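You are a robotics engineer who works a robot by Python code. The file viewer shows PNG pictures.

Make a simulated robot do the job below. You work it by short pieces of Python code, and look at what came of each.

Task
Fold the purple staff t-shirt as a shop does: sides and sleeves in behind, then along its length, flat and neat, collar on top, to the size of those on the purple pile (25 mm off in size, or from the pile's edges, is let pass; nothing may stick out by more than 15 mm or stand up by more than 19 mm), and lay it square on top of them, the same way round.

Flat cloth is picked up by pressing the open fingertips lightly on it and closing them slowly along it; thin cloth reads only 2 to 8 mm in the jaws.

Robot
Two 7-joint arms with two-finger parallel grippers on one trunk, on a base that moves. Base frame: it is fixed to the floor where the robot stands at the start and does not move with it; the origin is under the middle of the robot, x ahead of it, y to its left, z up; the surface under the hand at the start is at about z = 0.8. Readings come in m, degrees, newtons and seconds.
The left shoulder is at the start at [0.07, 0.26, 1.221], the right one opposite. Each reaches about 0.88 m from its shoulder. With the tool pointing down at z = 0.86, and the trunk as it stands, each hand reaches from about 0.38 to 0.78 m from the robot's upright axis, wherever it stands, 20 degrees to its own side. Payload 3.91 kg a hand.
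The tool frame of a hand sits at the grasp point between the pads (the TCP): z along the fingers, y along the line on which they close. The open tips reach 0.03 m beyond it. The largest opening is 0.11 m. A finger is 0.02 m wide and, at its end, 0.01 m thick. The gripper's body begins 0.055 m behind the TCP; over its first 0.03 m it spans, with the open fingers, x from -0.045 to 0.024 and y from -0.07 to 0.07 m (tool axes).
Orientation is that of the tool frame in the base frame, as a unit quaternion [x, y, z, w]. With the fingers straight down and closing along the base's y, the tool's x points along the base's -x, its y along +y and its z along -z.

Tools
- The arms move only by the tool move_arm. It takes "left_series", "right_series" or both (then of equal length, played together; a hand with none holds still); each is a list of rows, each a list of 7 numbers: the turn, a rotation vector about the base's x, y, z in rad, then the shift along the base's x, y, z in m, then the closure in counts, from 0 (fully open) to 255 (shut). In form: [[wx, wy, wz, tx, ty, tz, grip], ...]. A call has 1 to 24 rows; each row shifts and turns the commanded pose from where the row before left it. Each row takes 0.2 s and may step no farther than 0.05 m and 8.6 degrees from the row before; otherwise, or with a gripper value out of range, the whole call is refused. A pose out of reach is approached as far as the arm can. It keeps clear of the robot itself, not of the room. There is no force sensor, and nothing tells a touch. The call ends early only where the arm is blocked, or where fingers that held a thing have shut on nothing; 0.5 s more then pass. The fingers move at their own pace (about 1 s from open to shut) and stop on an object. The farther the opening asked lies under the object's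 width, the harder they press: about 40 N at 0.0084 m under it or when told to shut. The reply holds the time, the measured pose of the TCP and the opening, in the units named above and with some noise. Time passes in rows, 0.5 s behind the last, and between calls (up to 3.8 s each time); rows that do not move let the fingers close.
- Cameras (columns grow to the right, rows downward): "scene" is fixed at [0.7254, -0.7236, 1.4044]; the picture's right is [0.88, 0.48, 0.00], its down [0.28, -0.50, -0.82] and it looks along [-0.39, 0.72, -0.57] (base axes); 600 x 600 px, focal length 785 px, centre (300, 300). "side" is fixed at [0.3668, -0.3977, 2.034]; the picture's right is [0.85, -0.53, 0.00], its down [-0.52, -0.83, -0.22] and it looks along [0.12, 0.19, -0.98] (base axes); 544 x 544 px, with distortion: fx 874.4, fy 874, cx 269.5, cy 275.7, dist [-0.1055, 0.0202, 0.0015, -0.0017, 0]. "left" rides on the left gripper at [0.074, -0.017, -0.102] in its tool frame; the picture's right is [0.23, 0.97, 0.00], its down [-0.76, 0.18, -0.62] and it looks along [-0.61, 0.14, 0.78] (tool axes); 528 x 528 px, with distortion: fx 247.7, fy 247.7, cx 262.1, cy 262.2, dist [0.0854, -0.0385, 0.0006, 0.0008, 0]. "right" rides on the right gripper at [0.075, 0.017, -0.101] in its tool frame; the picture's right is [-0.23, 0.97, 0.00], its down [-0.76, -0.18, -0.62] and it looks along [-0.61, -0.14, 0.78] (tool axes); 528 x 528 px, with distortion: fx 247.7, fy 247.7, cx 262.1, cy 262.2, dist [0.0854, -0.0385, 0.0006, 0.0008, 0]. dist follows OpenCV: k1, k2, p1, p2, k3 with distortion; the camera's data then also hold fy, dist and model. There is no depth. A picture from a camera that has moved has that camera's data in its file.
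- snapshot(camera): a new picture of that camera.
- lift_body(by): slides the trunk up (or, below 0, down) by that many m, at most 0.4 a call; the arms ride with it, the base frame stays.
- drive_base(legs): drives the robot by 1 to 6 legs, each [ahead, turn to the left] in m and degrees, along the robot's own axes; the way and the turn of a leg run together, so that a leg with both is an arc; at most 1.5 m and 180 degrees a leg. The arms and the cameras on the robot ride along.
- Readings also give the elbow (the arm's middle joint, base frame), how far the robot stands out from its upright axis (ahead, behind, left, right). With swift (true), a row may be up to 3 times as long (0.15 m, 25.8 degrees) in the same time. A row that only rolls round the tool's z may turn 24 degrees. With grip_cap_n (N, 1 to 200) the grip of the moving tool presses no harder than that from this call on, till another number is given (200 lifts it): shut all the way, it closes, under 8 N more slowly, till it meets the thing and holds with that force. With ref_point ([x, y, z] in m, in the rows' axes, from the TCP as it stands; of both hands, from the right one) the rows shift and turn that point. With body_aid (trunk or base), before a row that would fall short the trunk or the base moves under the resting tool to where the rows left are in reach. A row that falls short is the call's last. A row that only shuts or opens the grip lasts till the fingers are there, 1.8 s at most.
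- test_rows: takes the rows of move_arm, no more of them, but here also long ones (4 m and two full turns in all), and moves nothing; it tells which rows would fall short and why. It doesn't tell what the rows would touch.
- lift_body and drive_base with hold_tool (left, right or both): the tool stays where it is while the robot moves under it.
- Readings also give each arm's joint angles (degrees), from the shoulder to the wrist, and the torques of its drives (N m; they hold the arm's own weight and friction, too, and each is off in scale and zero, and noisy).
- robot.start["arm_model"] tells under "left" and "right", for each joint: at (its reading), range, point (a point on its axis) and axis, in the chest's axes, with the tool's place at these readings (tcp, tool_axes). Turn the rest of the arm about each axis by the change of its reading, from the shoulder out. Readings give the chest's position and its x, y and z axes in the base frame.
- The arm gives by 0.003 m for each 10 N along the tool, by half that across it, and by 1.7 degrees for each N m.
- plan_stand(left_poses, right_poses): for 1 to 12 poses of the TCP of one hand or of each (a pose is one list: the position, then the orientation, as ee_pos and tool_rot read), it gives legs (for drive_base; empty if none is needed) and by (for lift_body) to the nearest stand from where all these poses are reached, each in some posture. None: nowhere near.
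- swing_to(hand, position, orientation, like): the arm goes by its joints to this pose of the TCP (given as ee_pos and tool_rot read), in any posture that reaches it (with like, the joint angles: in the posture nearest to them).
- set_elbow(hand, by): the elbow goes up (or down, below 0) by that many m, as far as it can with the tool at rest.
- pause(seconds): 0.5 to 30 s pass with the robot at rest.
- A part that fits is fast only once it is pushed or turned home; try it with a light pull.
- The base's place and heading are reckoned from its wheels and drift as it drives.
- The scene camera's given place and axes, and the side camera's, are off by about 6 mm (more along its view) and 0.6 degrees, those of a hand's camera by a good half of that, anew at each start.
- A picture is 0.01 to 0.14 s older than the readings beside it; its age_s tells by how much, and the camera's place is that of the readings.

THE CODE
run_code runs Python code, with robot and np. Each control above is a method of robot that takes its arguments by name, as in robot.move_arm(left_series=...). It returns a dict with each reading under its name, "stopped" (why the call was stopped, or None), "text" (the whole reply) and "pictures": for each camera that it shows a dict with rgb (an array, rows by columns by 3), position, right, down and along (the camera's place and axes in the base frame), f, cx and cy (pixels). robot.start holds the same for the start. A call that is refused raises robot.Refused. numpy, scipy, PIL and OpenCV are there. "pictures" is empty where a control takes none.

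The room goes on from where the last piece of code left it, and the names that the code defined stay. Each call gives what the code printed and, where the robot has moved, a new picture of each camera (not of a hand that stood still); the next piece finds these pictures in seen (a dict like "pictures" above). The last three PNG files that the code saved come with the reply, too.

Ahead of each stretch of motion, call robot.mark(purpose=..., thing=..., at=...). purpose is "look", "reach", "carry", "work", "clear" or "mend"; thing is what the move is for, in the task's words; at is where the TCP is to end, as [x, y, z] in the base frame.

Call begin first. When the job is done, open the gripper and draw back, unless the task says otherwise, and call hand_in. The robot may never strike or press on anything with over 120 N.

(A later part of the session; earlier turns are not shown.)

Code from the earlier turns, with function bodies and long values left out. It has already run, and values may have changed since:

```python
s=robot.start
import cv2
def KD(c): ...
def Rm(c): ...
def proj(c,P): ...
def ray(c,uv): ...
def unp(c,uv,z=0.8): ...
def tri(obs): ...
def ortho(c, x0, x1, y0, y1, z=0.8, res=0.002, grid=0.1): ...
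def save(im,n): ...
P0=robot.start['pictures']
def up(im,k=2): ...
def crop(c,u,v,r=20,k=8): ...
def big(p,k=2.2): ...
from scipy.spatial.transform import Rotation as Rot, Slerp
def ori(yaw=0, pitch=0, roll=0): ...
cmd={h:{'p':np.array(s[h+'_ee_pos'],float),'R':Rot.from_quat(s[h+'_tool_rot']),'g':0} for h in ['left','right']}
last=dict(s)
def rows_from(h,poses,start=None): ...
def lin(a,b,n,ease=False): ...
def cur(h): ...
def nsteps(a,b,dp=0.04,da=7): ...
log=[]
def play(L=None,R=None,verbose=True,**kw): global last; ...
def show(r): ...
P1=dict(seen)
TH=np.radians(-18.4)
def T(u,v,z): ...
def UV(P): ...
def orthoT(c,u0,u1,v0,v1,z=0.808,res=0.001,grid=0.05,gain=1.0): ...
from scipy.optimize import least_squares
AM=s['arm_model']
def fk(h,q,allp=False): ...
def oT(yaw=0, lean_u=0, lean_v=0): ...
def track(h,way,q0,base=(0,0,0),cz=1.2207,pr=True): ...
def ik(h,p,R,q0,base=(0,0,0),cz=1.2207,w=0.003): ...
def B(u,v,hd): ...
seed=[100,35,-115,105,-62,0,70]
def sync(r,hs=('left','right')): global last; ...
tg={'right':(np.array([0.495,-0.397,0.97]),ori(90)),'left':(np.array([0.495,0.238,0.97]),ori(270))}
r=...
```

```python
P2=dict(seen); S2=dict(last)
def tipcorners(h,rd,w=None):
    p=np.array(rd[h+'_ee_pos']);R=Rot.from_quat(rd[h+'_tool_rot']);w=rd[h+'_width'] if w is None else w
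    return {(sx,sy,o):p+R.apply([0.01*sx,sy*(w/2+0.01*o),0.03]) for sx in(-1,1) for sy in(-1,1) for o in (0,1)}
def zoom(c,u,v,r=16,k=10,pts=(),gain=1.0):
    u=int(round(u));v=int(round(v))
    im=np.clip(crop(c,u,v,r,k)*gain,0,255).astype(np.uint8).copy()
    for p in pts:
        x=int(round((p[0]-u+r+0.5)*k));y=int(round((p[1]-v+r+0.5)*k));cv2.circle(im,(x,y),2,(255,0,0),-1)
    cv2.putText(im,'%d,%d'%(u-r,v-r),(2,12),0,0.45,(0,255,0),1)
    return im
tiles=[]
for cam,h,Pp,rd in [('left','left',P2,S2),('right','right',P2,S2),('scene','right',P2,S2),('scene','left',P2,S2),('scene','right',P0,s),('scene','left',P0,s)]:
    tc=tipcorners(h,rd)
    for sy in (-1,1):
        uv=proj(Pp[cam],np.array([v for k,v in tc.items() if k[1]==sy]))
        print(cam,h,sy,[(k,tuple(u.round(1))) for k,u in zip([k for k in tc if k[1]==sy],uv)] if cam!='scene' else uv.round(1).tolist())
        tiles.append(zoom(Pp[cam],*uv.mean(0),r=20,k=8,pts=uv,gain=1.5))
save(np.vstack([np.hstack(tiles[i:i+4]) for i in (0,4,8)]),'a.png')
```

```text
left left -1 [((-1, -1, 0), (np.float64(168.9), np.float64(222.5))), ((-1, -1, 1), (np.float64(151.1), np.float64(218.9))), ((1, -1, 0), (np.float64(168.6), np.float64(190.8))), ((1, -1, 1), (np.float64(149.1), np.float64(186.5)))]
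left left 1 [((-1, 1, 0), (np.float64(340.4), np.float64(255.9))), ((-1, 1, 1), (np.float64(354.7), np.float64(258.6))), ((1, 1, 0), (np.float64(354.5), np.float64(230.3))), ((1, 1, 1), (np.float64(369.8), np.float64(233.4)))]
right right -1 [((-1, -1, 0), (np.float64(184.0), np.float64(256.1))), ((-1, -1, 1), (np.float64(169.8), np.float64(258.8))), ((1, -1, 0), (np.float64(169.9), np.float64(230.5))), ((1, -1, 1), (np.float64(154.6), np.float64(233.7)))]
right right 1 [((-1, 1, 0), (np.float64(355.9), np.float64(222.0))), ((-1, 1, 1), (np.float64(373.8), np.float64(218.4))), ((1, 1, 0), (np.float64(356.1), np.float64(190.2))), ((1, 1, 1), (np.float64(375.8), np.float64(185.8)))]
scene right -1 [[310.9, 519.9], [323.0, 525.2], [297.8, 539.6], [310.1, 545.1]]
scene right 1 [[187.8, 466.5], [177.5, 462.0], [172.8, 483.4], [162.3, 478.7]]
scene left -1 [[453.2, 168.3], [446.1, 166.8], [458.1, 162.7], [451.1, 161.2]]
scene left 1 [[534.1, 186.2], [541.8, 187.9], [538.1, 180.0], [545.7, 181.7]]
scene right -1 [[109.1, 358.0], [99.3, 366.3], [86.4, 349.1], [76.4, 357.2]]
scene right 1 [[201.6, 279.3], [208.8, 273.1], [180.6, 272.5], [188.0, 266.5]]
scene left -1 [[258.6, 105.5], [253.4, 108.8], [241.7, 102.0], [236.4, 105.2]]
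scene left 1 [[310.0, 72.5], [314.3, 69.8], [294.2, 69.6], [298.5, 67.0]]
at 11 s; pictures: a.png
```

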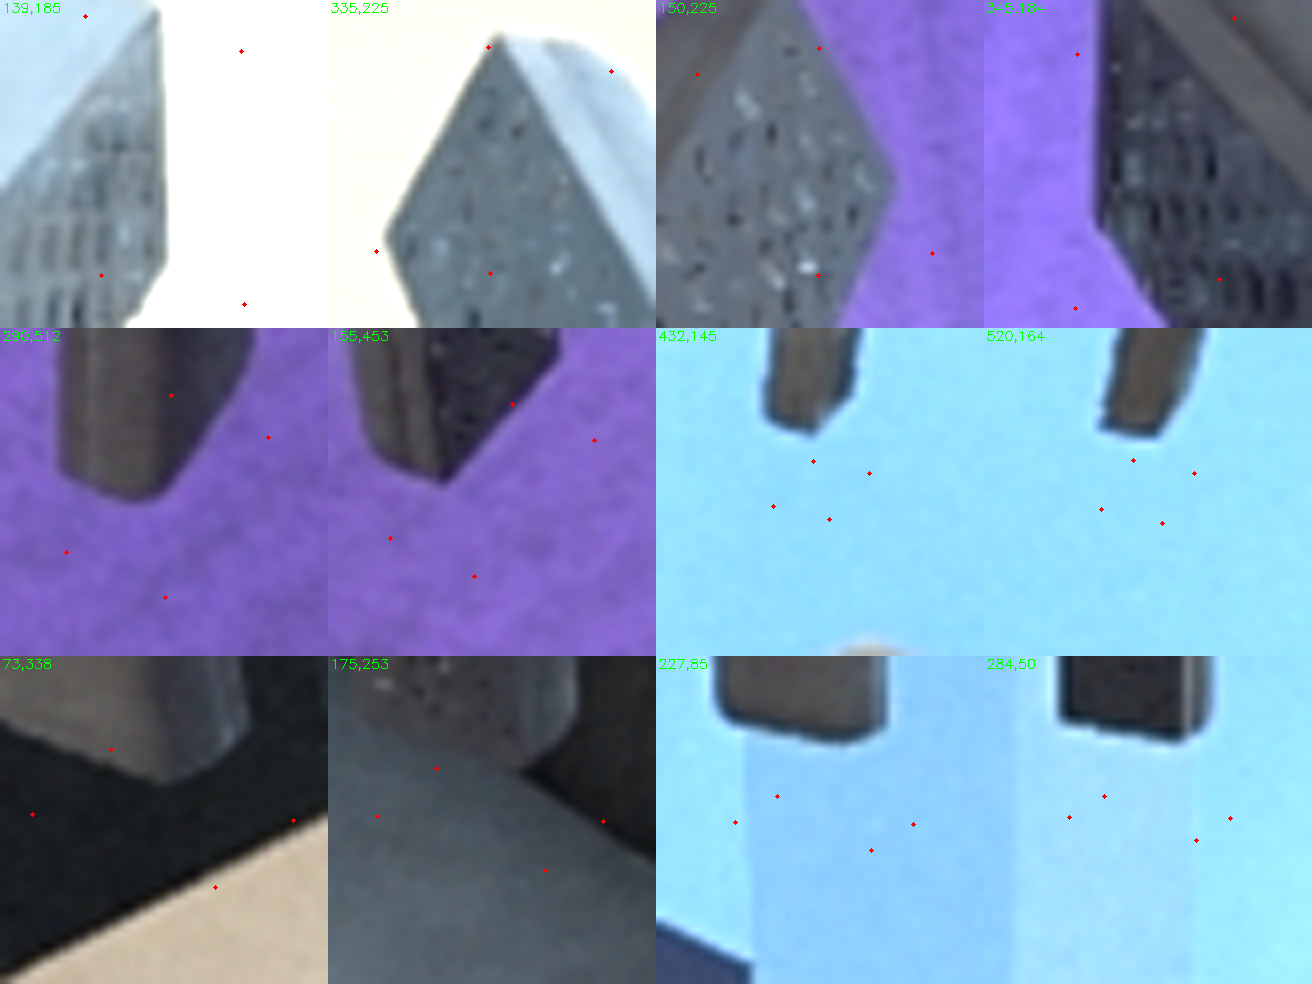

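```python
IM={'side':P2['side'],'scene':P1['scene'],'L0':P0['left'],'R0':P0['right'],'R1':P1['right'],'L2':P2['left'],'R2':P2['right']}
obs=[('collarN','side',(241,93.4)),('collarN','L0',(280.2,281.5)),('collarN','scene',(551,334.5)),('collarN','L2',(330,278)),
('armpitN','side',(169.7,300.2)),('armpitN','L0',(194.7,147)),('armpitN','scene',(283,372)),('armpitN','R0',(459.3,43.8)),
('shoulderN','side',(164.7,148.8)),('shoulderN','L0',(293.8,228.4)),('shoulderN','scene',(433,308)),('shoulderN','L2',(228,268)),
('lineN','side',(270.6,231)),('lineN','L0',(194.7,238.8)),('lineN','scene',(433,417.5)),('lineN','R0',(438,186)),
('lineF','side',(382.5,205.6)),('lineF','L0',(168,288)),('lineF','scene',(572,507)),
('hemF','R0',(163.8,306)),('hemF','R1',(489,90)),('tableCorner','L0',(483,223)),('tableCorner','scene',(459,184)),('armpitF','side',(501.5,223.4)),('armpitF','R2',(40,290)),('slvLowF','side',(534.7,229.3)),('slvLowF','R2',(2,279)),
('slvTopN','L0',(300.6,109.7)),('slvTopN','scene',(281,287)),('slvTopN','side',(66,244))]
tiles=[]
for n,cn,uv in obs:
    t=zoom(IM[cn],*uv,r=10,k=10,pts=[uv],gain=1.2); cv2.putText(t,n+' '+cn,(2,204),0,0.45,(0,255,0),1); tiles.append(t)
save(np.vstack([np.hstack(tiles[i:i+6]) for i in range(0,30,6)]),'a.png')
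```

```text
at 11 s; pictures: a.png
```

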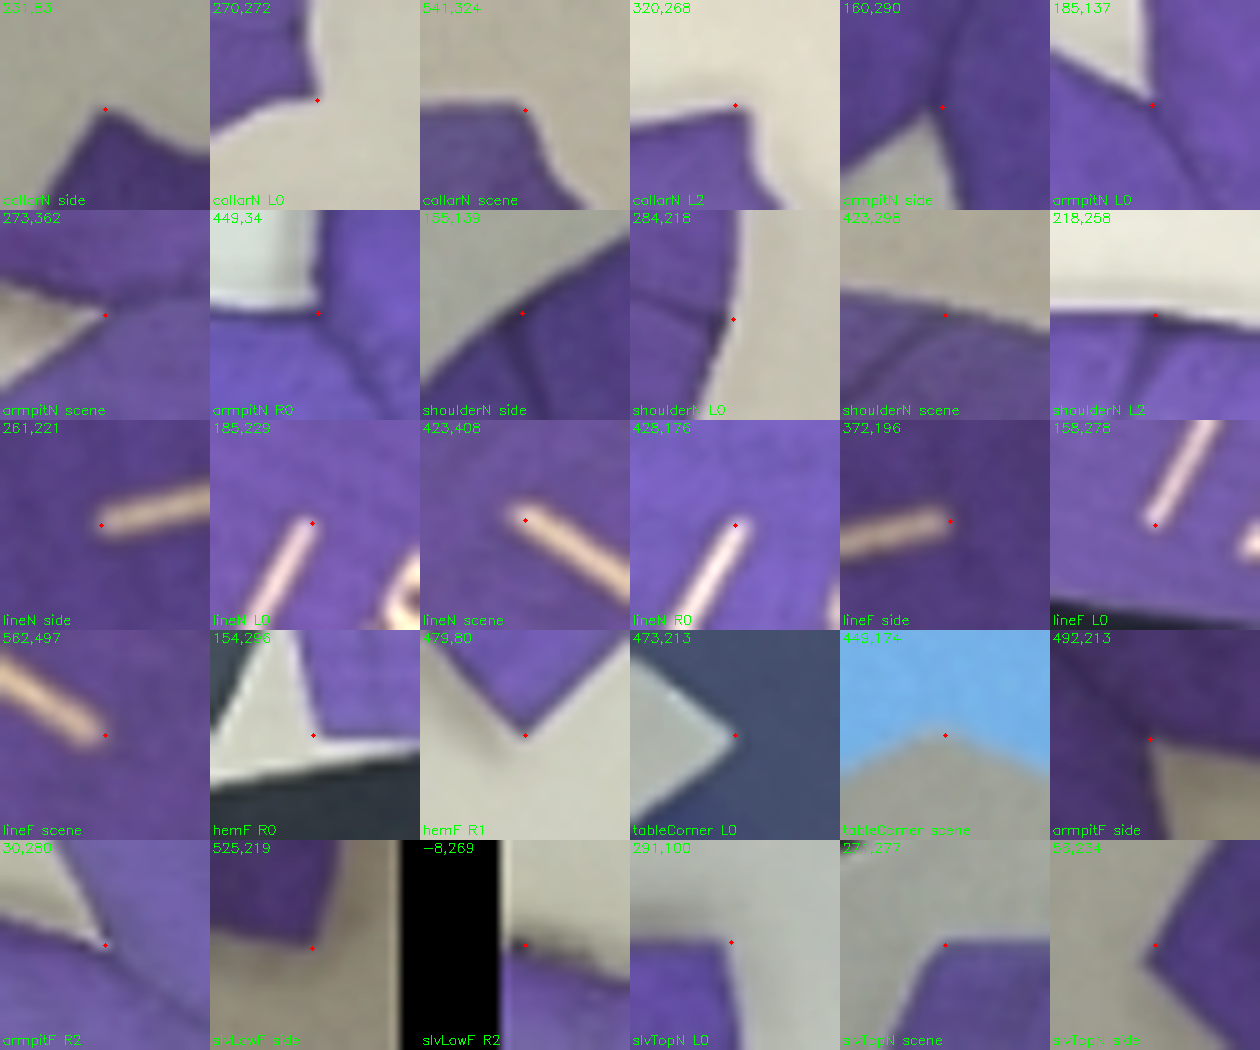

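```python
obs=[('collarN','side',(241,92.6)),('collarN','L0',(280.5,281.5)),('collarN','scene',(550.8,333.7)),('collarN','L2',(331.2,278.2)),
('armpitN','side',(168.9,300.2)),('armpitN','L0',(194.7,147)),('armpitN','scene',(283.2,371.5)),('armpitN','R0',(459.3,43.8)),
('shoulderN','side',(163.3,149.3)),('shoulderN','L0',(293.6,228.6)),('shoulderN','scene',(432.6,307.8)),('shoulderN','L2',(227.8,267.8)),
('lineN','side',(270.5,230.9)),('lineN','L0',(194.6,238.4)),('lineN','scene',(432,416.5)),('lineN','R0',(438.5,185.4)),
('lineF','side',(382.4,205.5)),('lineF','L0',(167.7,288)),('lineF','scene',(571.5,507.5)),
('hemF','R0',(164.5,306.2)),('hemF','R1',(489,90.2)),('tableCorner','L0',(483.4,223.1)),('tableCorner','scene',(458.6,183.2)),('armpitF','side',(501.5,223.2)),('armpitF','R2',(40.4,290.5)),
('slvTopN','L0',(300.1,109.5)),('slvTopN','scene',(280.4,286.5)),('slvTopN','side',(64.7,245.6))]
camof={'side':'side','scene':'scene','L0':'left','L2':'left','R0':'right','R1':'right','R2':'right'}
tips=[('L2','left',S2,(-1,-1),(159.4,217.3)),('L2','left',S2,(1,-1),(158.3,185.5)),('L2','left',S2,(-1,1),(341.5,254.3)),('L2','left',S2,(1,1),(355.5,228.8)),
('R2','right',S2,(-1,-1),(179.8,247.6)),('R2','right',S2,(1,-1),(164.7,222.4)),('R2','right',S2,(-1,1),(358.4,212)),('R2','right',S2,(1,1),(360.2,179.3)),
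('scene','right',S2,(1,-1),(296.8,529.2)),('scene','right',S2,(1,1),(168.9,472.3)),('scene','right',S2,(-1,1),(183.5,455.5)),
('scene','left',S2,(-1,-1),(451.3,157.8)),('scene','left',S2,(-1,1),(534,176.3)),
('scene','left',s,(1,1),(293.3,57.5)),('scene','left',s,(-1,1),(309,60.3))]
def corr(c,x):
    Rc=Rm(c); d=dict(c); d['position']=np.array(c['position'])+x[:3]@Rc
    R2=Rot.from_rotvec(x[3:]).as_matrix().T@Rc; d['right'],d['down'],d['along']=R2; return d
names=sorted({o[0] for o in obs}); cams=['side','scene','left','right']
p0=np.array([unp(IM[[o for o in obs if o[0]==n][0][1]],[o for o in obs if o[0]==n][0][2],0.81)[0] for n in names])
def resid(x):
    C={c:x[6*i:6*i+6] for i,c in enumerate(cams)}; zs,dz,dw=x[24:27]; Pt=dict(zip(names,x[27:].reshape(-1,3)))
    r=[]
    for n,cn,uv in obs: r+=list((proj(corr(IM[cn],C[camof[cn]]),Pt[n])-uv)/0.6)
    for cn,h,rd,(sx,sy),uv in tips:
        P=np.array(rd[h+'_ee_pos'])+Rot.from_quat(rd[h+'_tool_rot']).apply([0.01*sx,sy*(0.055+dw),0.03+dz])
        r+=list((proj(corr(IM[cn],C[camof[cn]]),P)-uv)/0.9)
    for c in cams:
        k=1 if c in('side','scene') else 0.6
        r+=list(C[c][:3]/(np.array([.004,.004,.008])*k))+list(C[c][3:]/(np.radians(0.45)*k))
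    for n in names:
        if n in('lineN','lineF','hemF','armpitN','armpitF','shoulderN','collarN'): r.append((Pt[n][2]-zs)/0.001)
    r+=[dz/0.001,dw/0.001]
    return np.array(r)
o=least_squares(resid,np.r_[np.zeros(24),0.81,0,0,p0.ravel()],x_scale=0.01)
x=o.x; CAL={c:x[6*i:6*i+6].copy() for i,c in enumerate(cams)}
cov=np.linalg.inv(o.jac.T@o.jac)
print('chi2',2*o.cost,len(o.fun)-len(x),'zs',x[24:27],np.sqrt(np.diag(cov))[24:27])
for c in cams: print(c,(CAL[c][:3]*1000).round(1),np.degrees(CAL[c][3:]).round(2))
for n,p in zip(names,x[27:].reshape(-1,3)): print(n,UV(p).round(4))
print(o.fun[:2*len(obs)+2*len(tips)].round(1))
def cal(pics): return {k:corr(v,CAL[k]) for k,v in pics.items()}
```

```text
chi2 34.775824275859726 65 zs [8.00349188e-01 1.73764907e-04 1.28020081e-03] [0.00121492 0.00090422 0.00027372]
side [ 0.6 -0.1  0.5] [-0.17  0.24 -0.49]
scene [-0.6  4.   4.3] [-0.48  0.2  -0.06]
left [2.6 1.5 4.8] [ 0.22 -0.11 -0.35]
right [-0.5  4.5  2.8] [-0.14  0.42  0.05]
armpitF [0.8977 0.0057 0.8006]
armpitN [0.3955 0.0039 0.7999]
collarN [0.5681 0.2941 0.8004]
hemF [ 0.8963 -0.4117  0.8005]
lineF [0.7314 0.0718 0.8008]
lineN [0.5615 0.0711 0.8007]
shoulderN [0.4334 0.2314 0.7997]
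slvTopN [0.2633 0.1186 0.7992]
tableCorner [0.2329 0.5452 0.7936]
[ 0.4  0.5  0.4  0.  -0.  -0.3  0.1 -0.1 -0.  -0.  -0.5 -0.1  0.1 -0.2
  0.2  0.1 -0.7  0.4 -1.3 -0.6  1.1 -0.9 -0.1 -0.   0.2 -0.1  0.3  0.1
 -0.3  0.4  0.3 -0.   0.  -0.3  0.5  0.5 -0.4  0.5  0.4  0.  -0.2  0.1
  0.1  0.4 -0.2  0.2  0.1 -0.2  0.1 -0.3 -0.4 -0.7  0.6 -0.1  0.  -0.2
  0.4  1.   0.5 -0.6 -0.4  0.7  0.2 -0.4 -0.3  1.2  0.1 -0.4  0.4  0.3
 -0.7 -0.5  0.5  0.3 -0.4 -0.2  0.2 -0.3 -0.5  0.4 -0.1  0.3 -0.6 -0.
 -0.3  0.1]
at 11 s; pictures: none, as the robot has not moved
```

```python
c=cal(P1)['right']
def cr(p): return (np.array(p,float)+0.5)/5.5-0.5+140
pp={'tipN':(651,233),'tipF':(976,388),'shN':(432,258),'shF':(1040,521),'foldN':(197,745),'fold2':(570,858),'far2':(725,825),'far3':(870,690),'lineN':(402,620),'lineF':(717,718),'B':(408,585),'T':(775,660),'lowtipN':(677,179),'lowtipF':(976,341),'lowshN':(468,199),'tabend':(150,768),'tabend2':(520,860)}
for z in [0.795,0.81,0.82,0.83,0.84]:
    Q={k:UV(unp(c,cr(v),z)[0])[:2] for k,v in pp.items()}
    print(z,'tips %.3f'%np.linalg.norm(Q['tipN']-Q['tipF']),'line %.3f'%np.linalg.norm(Q['lineN']-Q['lineF']),'tip-line %.3f'%((Q['tipN']+Q['tipF']-Q['lineN']-Q['lineF'])[1]/2),{k:v.round(3).tolist() for k,v in Q.items()})
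save(orthoT(cal(P2)['side'],0.2,1.1,-0.5,0.4,z=0.8,gain=1.5),'a.png')
```

```text
0.795 tips 0.162 line 0.187 tip-line 0.252 {'tipN': [0.651, -0.737], 'tipF': [0.813, -0.735], 'shN': [0.581, -0.788], 'shF': [0.894, -0.782], 'foldN': [0.59, -1.138], 'fold2': [0.83, -1.153], 'far2': [0.9, -1.076], 'far3': [0.9, -0.925], 'lineN': [0.65, -0.989], 'lineF': [0.837, -0.986], 'B': [0.643, -0.964], 'T': [0.838, -0.928], 'lowtipN': [0.648, -0.713], 'lowtipF': [0.797, -0.715], 'lowshN': [0.583, -0.758], 'tabend': [0.573, -1.171], 'tabend2': [0.803, -1.169]}
0.81 tips 0.157 line 0.181 tip-line 0.244 {'tipN': [0.645, -0.729], 'tipF': [0.803, -0.727], 'shN': [0.578, -0.778], 'shF': [0.881, -0.773], 'foldN': [0.586, -1.117], 'fold2': [0.819, -1.132], 'far2': [0.886, -1.057], 'far3': [0.886, -0.911], 'lineN': [0.645, -0.973], 'lineF': [0.826, -0.97], 'B': [0.638, -0.949], 'T': [0.827, -0.914], 'lowtipN': [0.643, -0.705], 'lowtipF': [0.787, -0.708], 'lowshN': [0.58, -0.749], 'tabend': [0.57, -1.149], 'tabend2': [0.792, -1.147]}
0.82 tips 0.154 line 0.177 tip-line 0.238 {'tipN': [0.642, -0.723], 'tipF': [0.796, -0.721], 'shN': [0.576, -0.772], 'shF': [0.872, -0.766], 'foldN': [0.584, -1.103], 'fold2': [0.812, -1.118], 'far2': [0.878, -1.045], 'far3': [0.878, -0.902], 'lineN': [0.641, -0.963], 'lineF': [0.818, -0.959], 'B': [0.634, -0.939], 'T': [0.819, -0.905], 'lowtipN': [0.639, -0.701], 'lowtipF': [0.78, -0.703], 'lowshN': [0.578, -0.743], 'tabend': [0.568, -1.134], 'tabend2': [0.786, -1.133]}
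0.83 tips 0.150 line 0.173 tip-line 0.233 {'tipN': [0.638, -0.718], 'tipF': [0.789, -0.716], 'shN': [0.574, -0.765], 'shF': [0.864, -0.76], 'foldN': [0.582, -1.09], 'fold2': [0.804, -1.103], 'far2': [0.869, -1.032], 'far3': [0.869, -0.893], 'lineN': [0.638, -0.952], 'lineF': [0.811, -0.948], 'B': [0.631, -0.928], 'T': [0.812, -0.895], 'lowtipN': [0.636, -0.696], 'lowtipF': [0.773, -0.698], 'lowshN': [0.576, -0.738], 'tabend': [0.566, -1.12], 'tabend2': [0.779, -1.118]}
0.84 tips 0.147 line 0.169 tip-line 0.228 {'tipN': [0.635, -0.713], 'tipF': [0.782, -0.711], 'shN': [0.572, -0.759], 'shF': [0.855, -0.754], 'foldN': [0.58, -1.076], 'fold2': [0.797, -1.089], 'far2': [0.86, -1.02], 'far3': [0.86, -0.883], 'lineN': [0.634, -0.941], 'lineF': [0.803, -0.938], 'B': [0.628, -0.918], 'T': [0.804, -0.886], 'lowtipN': [0.632, -0.691], 'lowtipF': [0.767, -0.693], 'lowshN': [0.574, -0.732], 'tabend': [0.565, -1.105], 'tabend2': [0.772, -1.104]}
at 11 s; pictures: a.png
```

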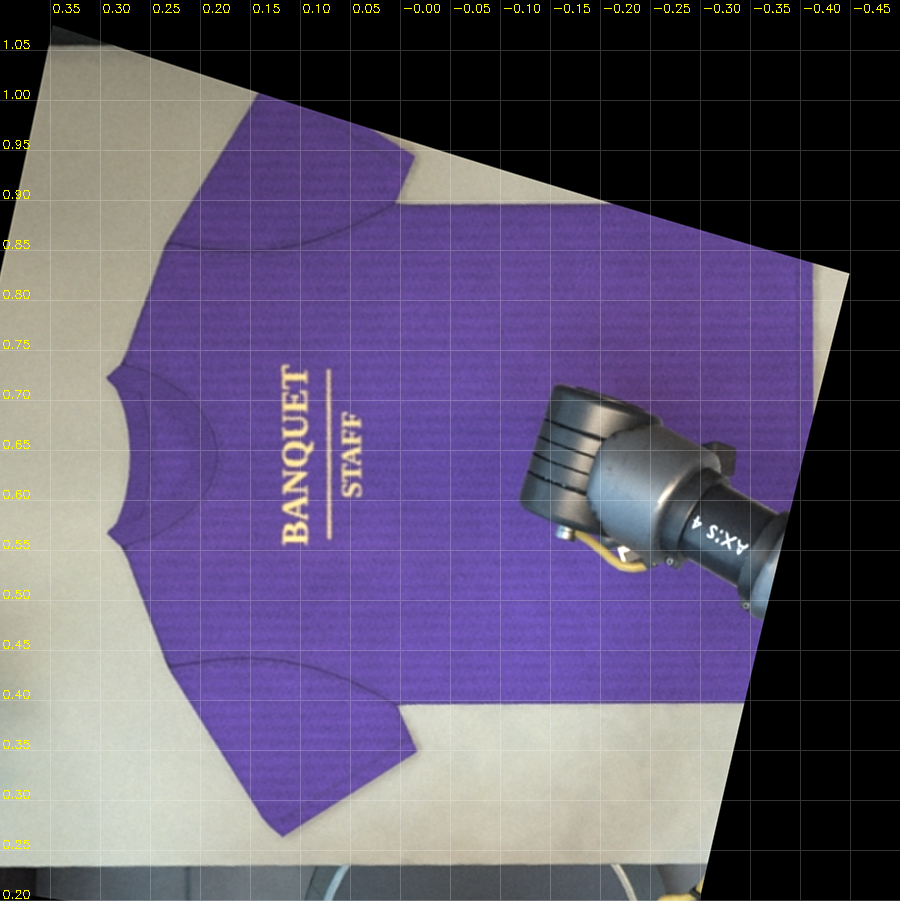

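```python
robot.mark(purpose='reach',thing='purple staff t-shirt, near fold line',at=T(0.5,0.238,0.97).tolist())
r=robot.drive_base(legs=[[0,-18.4]]); sync(r); print(r['text']); print(UV(r['left_ee_pos']),UV(r['right_ee_pos']))
```

```text
time_s: 13.4
left_ee_pos: [0.545, 0.0703, 0.9701]
left_tool_rot: [0.811, 0.586, 0.001, -0.002]
left_width: 0.11
left_joint angles: [108.2, 32.0, -115.9, 111.0, -69.9, 8.8, 77.0]
left_joint torques: [20.23, -1.52, 6.41, -2.1, -0.12, 0.0, 0.02]
left_elbow: [0.511, 0.291, 1.312]
right_ee_pos: [0.3454, -0.5323, 0.97]
right_tool_rot: [-0.586, 0.811, -0.001, -0.001]
right_width: 0.11
right_joint angles: [114.1, 50.0, -125.8, 105.7, -69.8, 10.0, 52.7]
right_joint torques: [12.53, -5.57, 6.23, -1.62, 0.08, -0.15, 0.12]
right_elbow: [0.133, -0.607, 1.31]
trunk travel left (down, up): [-0.73, 0.21]
robot x, y, heading: [0.001, -0.004, -18.0]
stands out: [0.56, 0.28, 0.51, 0.62]
chest position: [0.0005, 0.0003, 1.2197]
chest axes: [[0.9491, -0.315, -0.0002], [0.315, 0.9491, -0.0004], [0.0003, 0.0003, 1.0]]
[0.4949473  0.23873471 0.9701    ] [ 0.49576176 -0.39606152  0.97      ]
at 13 s; pictures: scene, right, left, side
```

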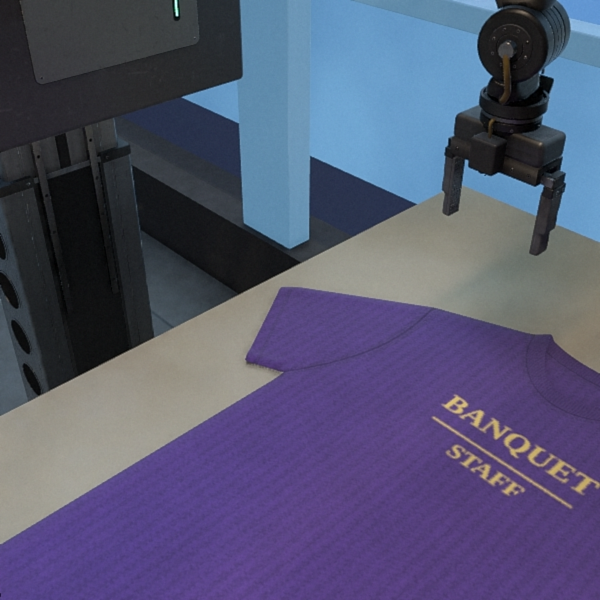

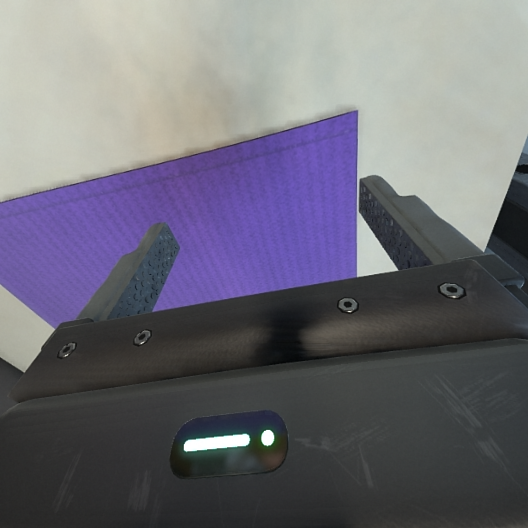

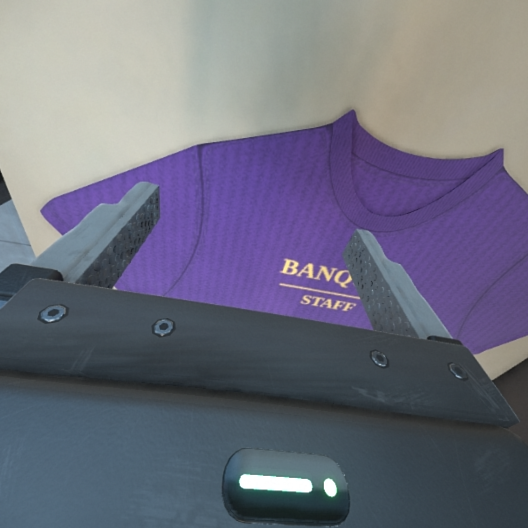

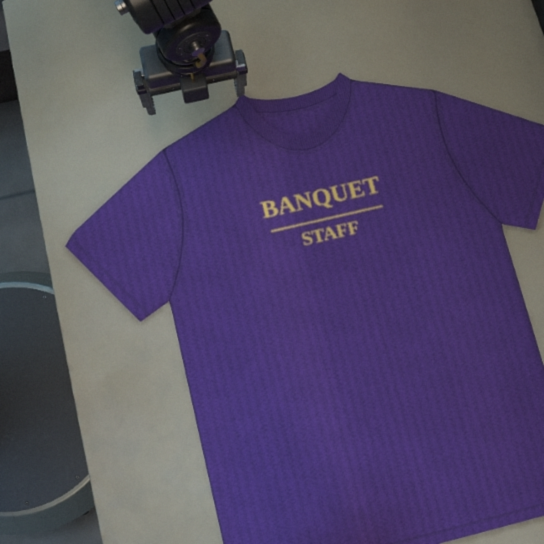

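```python
P3=cal(seen)
save(np.hstack([orthoT(P3['left'],0.22,0.8,0.0,0.35,z=0.8,res=0.0007),orthoT(P3['right'],0.22,0.8,-0.5,-0.15,z=0.8,res=0.0007)]),'a.png')
save(up(P3['left']['rgb'][80:330,150:528],3),'b.png')
```

```text
at 13 s; pictures: a.png, b.png
```

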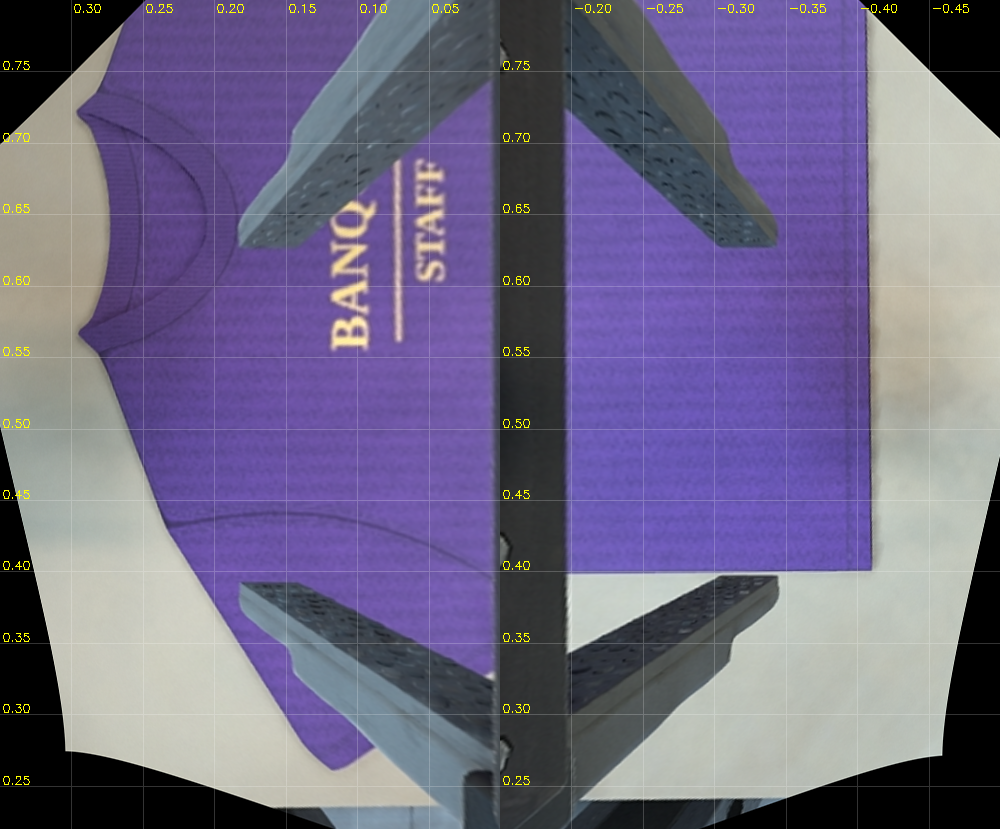

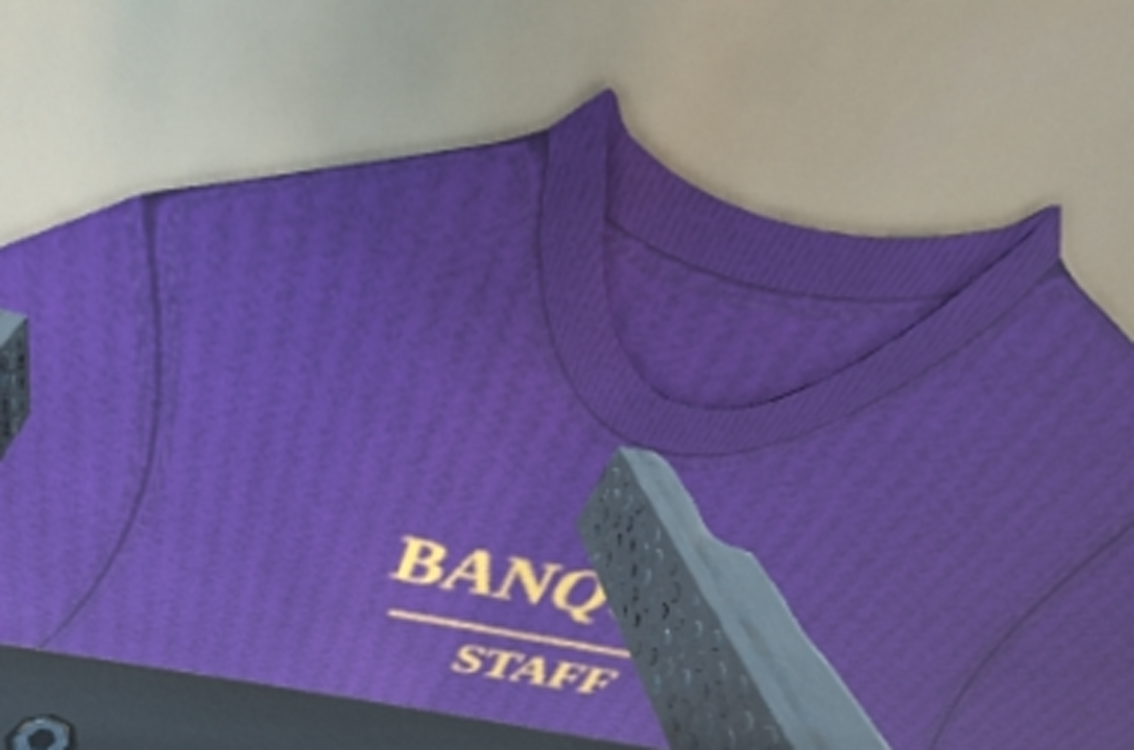

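```python
GL=(0.4995,0.240); GR=(0.505,-0.393)
tl=(T(*GL,0.837),oT(270),139); tr=(T(*GR,0.837),oT(90),139)
robot.mark(purpose='reach',thing='purple staff t-shirt, near fold line',at=T(*GL,0.827).tolist())
r=play(L=lin(cur('left'),tl,6,True),R=lin(cur('right'),tr,6,True))
P4=cal(r['pictures']) if r['pictures'] else None
print(r['pictures'].keys())
```

```text
t 15.2
left [0.5496, 0.0705, 0.8371] err [-0.0001  0.0004  0.0001] ang 0.3 w 0.0496 q [92.4, 29.7, -120.9, 101.4, -60.1, -3.5, 70.1] tq [21.65, 0.59, 6.8, -0.08, -0.18, -0.1, 0.05]
right [0.3549, -0.5326, 0.8367] err [-0.0002 -0.0003 -0.0003] ang 0.3 w 0.0503 q [93.9, 46.9, -123.7, 95.1, -59.3, 0.1, 47.3] tq [13.89, -0.63, 5.03, -0.22, -0.05, -0.07, 0.1]
dict_keys([])
at 15 s; pictures: scene, right, left, side
```

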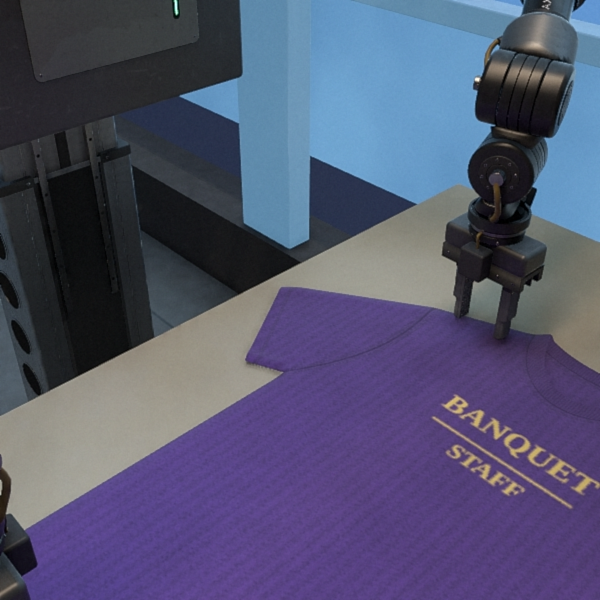

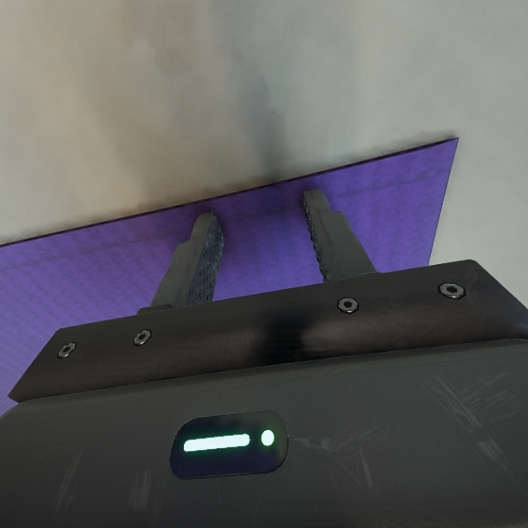

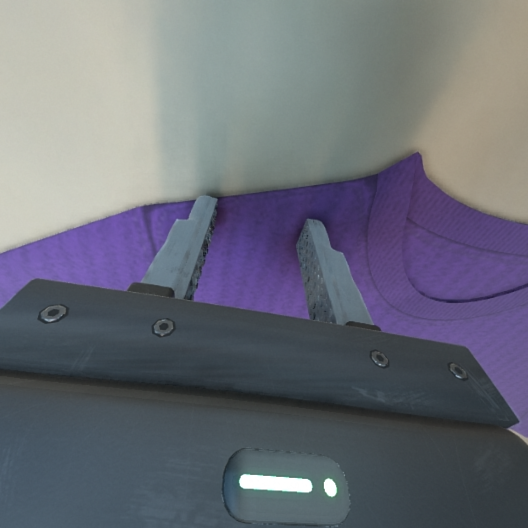

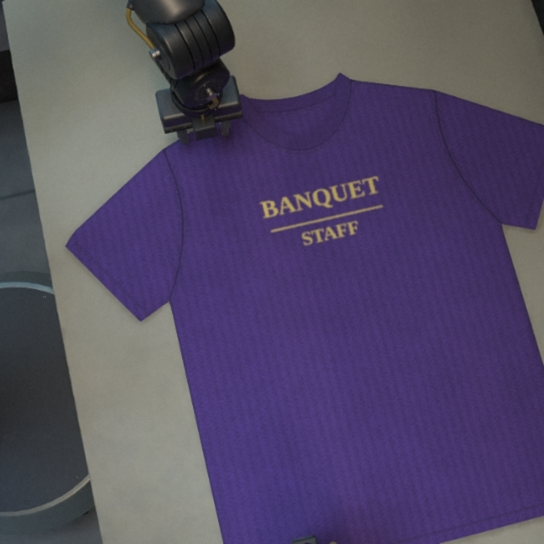

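```python
P4=cal(seen)
def best_z(ca,cb,u0,u1,v0,v1,zs=np.arange(0.790,0.812,0.001)):
    out=[]
    for z in zs:
        a=orthoT(ca,u0,u1,v0,v1,z,0.0005,0).astype(np.float32);b=orthoT(cb,u0,u1,v0,v1,z,0.0005,0).astype(np.float32)
        fa=cv2.GaussianBlur(a[...,1]/(a.sum(2)+1),(0,0),1.5);fb=cv2.GaussianBlur(b[...,1]/(b.sum(2)+1),(0,0),1.5)
        out.append(np.corrcoef(fa.ravel(),fb.ravel())[0,1])
    return zs[np.argmax(out)].round(4),np.round(max(out),4)
print(best_z(P3['left'],P4['left'],0.55,0.63,0.25,0.31),best_z(P3['left'],P4['left'],0.38,0.45,0.18,0.26))
print(best_z(P3['right'],P4['right'],0.38,0.45,-0.43,-0.38),best_z(P3['right'],P4['right'],0.56,0.66,-0.43,-0.39))
save(up(P4['right']['rgb'][110:290,190:480],4),'a.png')
```

```text
(np.float64(0.79), np.float64(0.9092)) (np.float64(0.802), np.float64(0.8341))
(np.float64(0.799), np.float64(0.9917)) (np.float64(0.792), np.float64(0.992))
at 15 s; pictures: a.png
```

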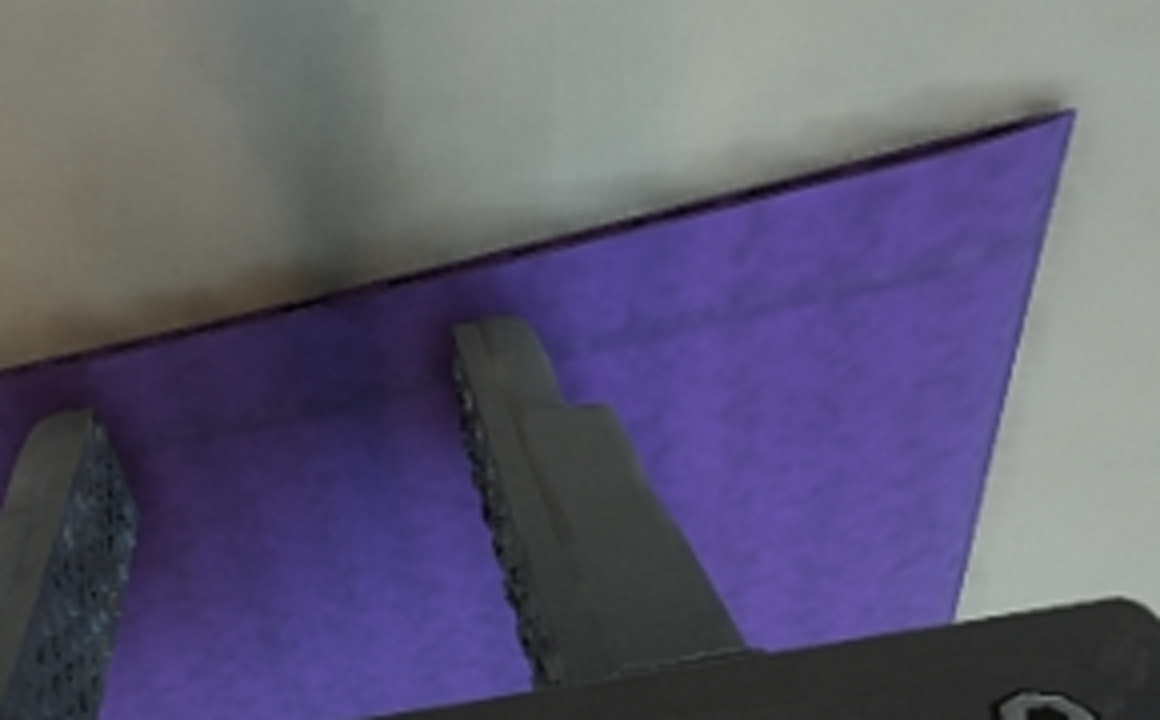

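```python
def fz(h,r,r0):
    P,Rt,pts,axs=fk(h,r[h+'_joint angles'],True)
    J=np.cross(axs,P+0.03*Rt[:,2]-pts)
    d=np.array(r[h+'_joint torques'])-np.array(r0[h+'_joint torques'])
    W=np.array([1,1,1.5,1.5,3,3,3.])
    F=np.linalg.lstsq(J*W[:,None],-d*W,rcond=None)[0]
    return F.round(1), round(float(-(J[:,2]*W)@(d*W)/((J[:,2]*W)@(J[:,2]*W))),1)
r0=last
zz={'left':0.837,'right':0.837}
for z in [0.829,0.826]:
    r=play(L=[(T(*GL,z),oT(270),139)],R=[(T(*GR,z),oT(90),139)])
    print(z,fz('left',r,r0),fz('right',r,r0))
```

```text
t 15.9
left [0.5496, 0.0703, 0.8326] err [-0.0001  0.0002  0.0036] ang 0.5 w 0.0496 q [91.7, 29.5, -120.9, 100.6, -59.8, -3.9, 69.7] tq [18.22, -0.69, 4.26, -0.18, -0.07, 0.44, 0.12]
right [0.355, -0.5327, 0.8326] err [-0.0001 -0.0004  0.0036] ang 0.2 w 0.0502 q [93.1, 46.7, -123.6, 94.5, -58.8, -0.3, 47.0] tq [10.97, -1.99, 4.1, 0.13, 0.1, 0.1, 0.12]
0.829 (array([1.1, 0.7, 8.6]), 9.2) (array([ 0. , -1.3,  6.3]), 5.7)
t 16.3
left [0.5495, 0.0703, 0.8324] err [-0.0002  0.0002  0.0064] ang 0.4 w 0.0496 q [91.7, 29.4, -120.9, 100.5, -59.9, -3.9, 69.7] tq [15.08, -1.16, 3.97, 0.07, 0.09, 0.37, 0.0]
right [0.355, -0.5328, 0.8324] err [-0.0001 -0.0005  0.0064] ang 0.3 w 0.0502 q [93.0, 46.6, -123.6, 94.3, -58.7, -0.3, 47.0] tq [9.36, -2.01, 3.04, 0.35, 0.23, 0.09, 0.07]
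0.826 (array([ 1. ,  1.8, 14.4]), 14.1) (array([-0.1, -1.6, 10.7]), 9.8)
at 16 s; pictures: scene, right, left, side
```

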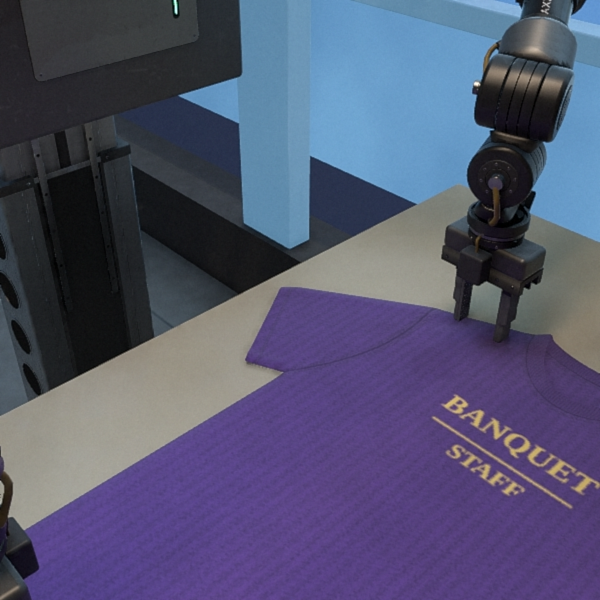

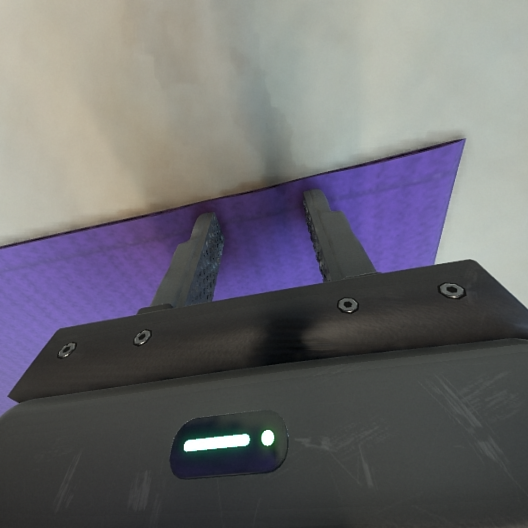

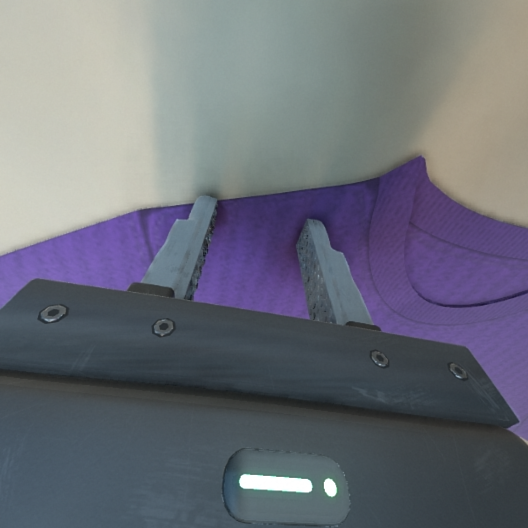

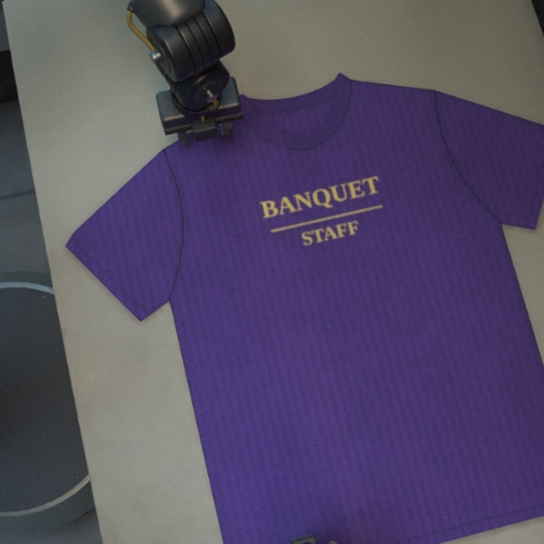

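```python
ZC=0.8325
gs=[139,150,161,172,183,194,205,216,227,255,255,255]
robot.mark(purpose='work',thing='purple staff t-shirt, pinch the near fold line',at=T(*GL,0.8305).tolist())
r=play(L=[(T(*GL,0.8303),oT(270),g) for g in gs],R=[(T(*GR,0.8303),oT(90),g) for g in gs])
print(fz('left',r,r0),fz('right',r,r0))
```

```text
t 25.2
left [0.5494, 0.0696, 0.8328] err [-0.0003 -0.0005  0.0025] ang 0.1 w 0.0046 q [91.7, 29.4, -120.7, 100.6, -60.2, -3.8, 69.8] tq [19.12, 0.29, 4.85, -0.03, -0.24, 0.12, 0.05]
right [0.3553, -0.5319, 0.8328] err [0.0002 0.0004 0.0025] ang 0.4 w 0.0041 q [93.1, 47.0, -123.3, 95.1, -58.7, -0.8, 47.1] tq [11.55, -0.61, 3.36, 0.38, -0.21, 0.06, 0.05]
(array([ 0.7, -0.1,  6.2]), 6.9) (array([ 1.1, -0.1,  5. ]), 6.2)
at 25 s; pictures: scene, right, left, side
```

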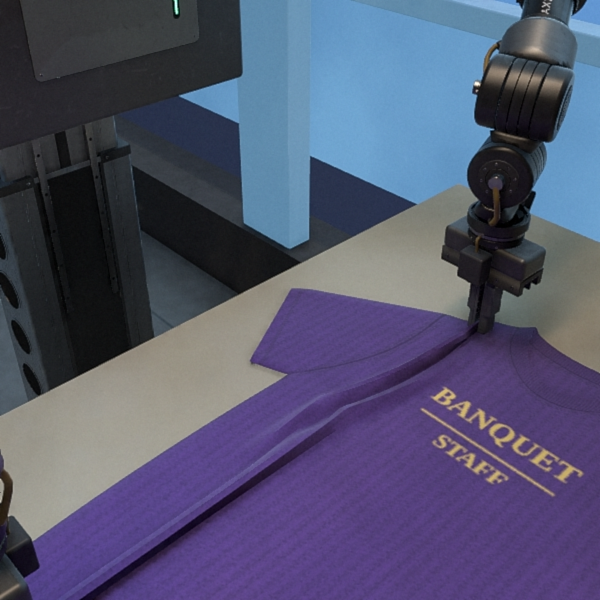

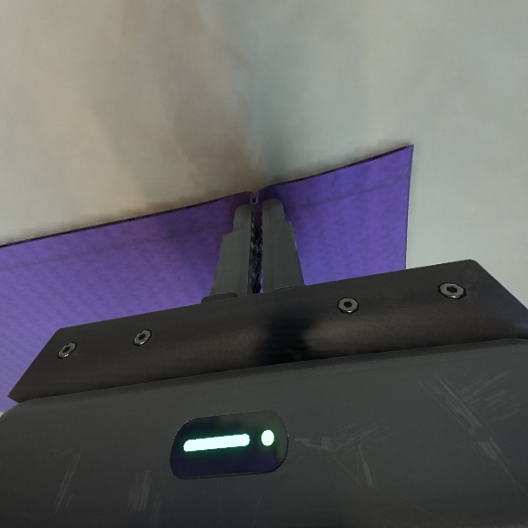

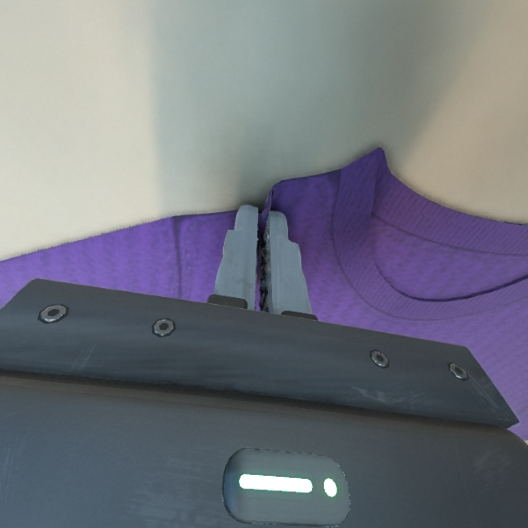

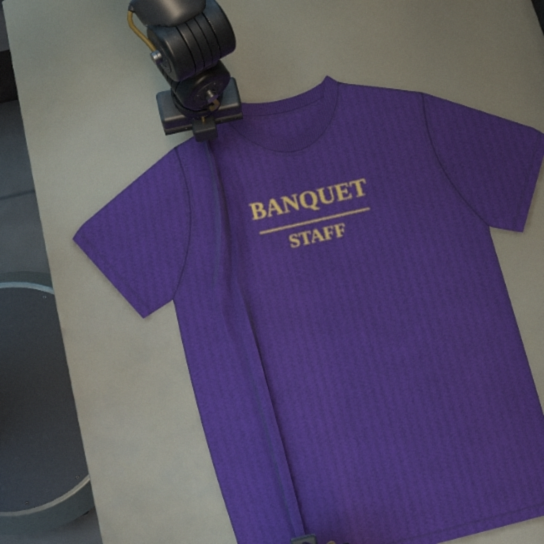

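```python
P5=cal(seen)
save(np.hstack([up(np.clip(P5['right']['rgb'][160:240,215:295]*1.8,0,255).astype(np.uint8),8),up(np.clip(P5['left']['rgb'][165:245,225:305]*1.6,0,255).astype(np.uint8),8)]),'a.png')
save(orthoT(P5['side'],0.2,1.1,-0.5,0.4,z=0.802,gain=1.6),'b.png')
```

```text
at 25 s; pictures: a.png, b.png
```

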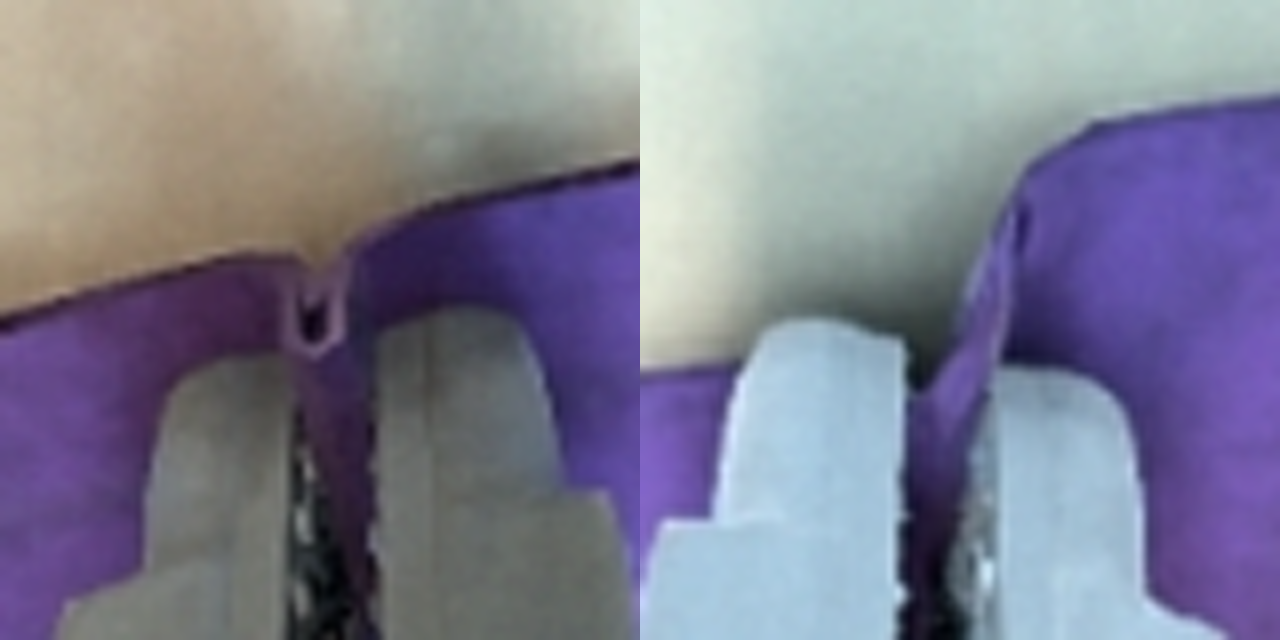

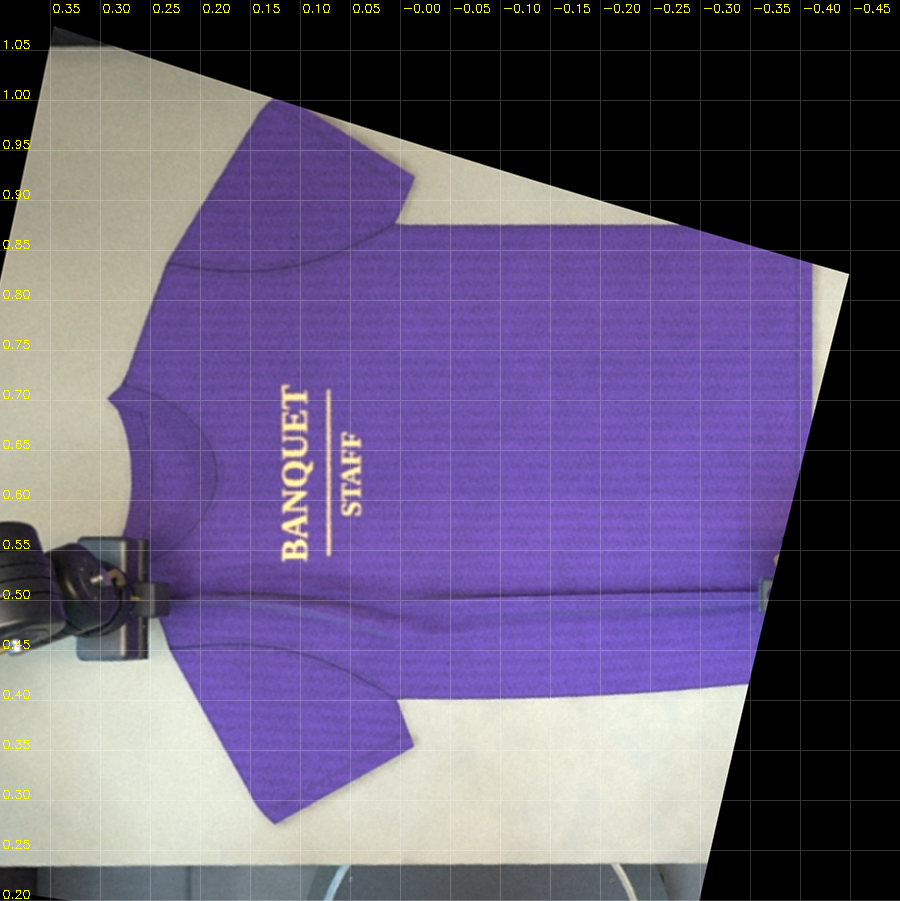

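```python
def tip(u,v,z,R,g): return (T(u,v,z)-0.03*R.apply([0,0,1.]),R,g)
def tipnow(h): return UV(cmd[h]['p']+0.03*cmd[h]['R'].apply([0,0,1.]))
def test(L=None,R=None):
    n=len(L or R); idx=np.unique(np.round(np.linspace(0,n-1,min(n,24))).astype(int)); a={}
    if L: a['left_series']=rows_from('left',[L[i] for i in idx])
    if R: a['right_series']=rows_from('right',[R[i] for i in idx])
    return robot.test_rows(**a)['text']
aL=tip(0.61,0.2415,1.055,oT(270,8),255); aR=tip(0.615,-0.3945,1.055,oT(90,8),255)
L=lin(cur('left'),aL,14,True);R=lin(cur('right'),aR,14,True)
eL=tip(0.355,0.2415,0.81,oT(270,15),255); eR=tip(0.36,-0.3945,0.81,oT(90,15),255)
print(test(L+lin(aL,eL,10),R+lin(aR,eR,10)))
print(test(L,R))
```

```text
every row is in reach
every row is in reach
at 25 s; pictures: scene, side
```

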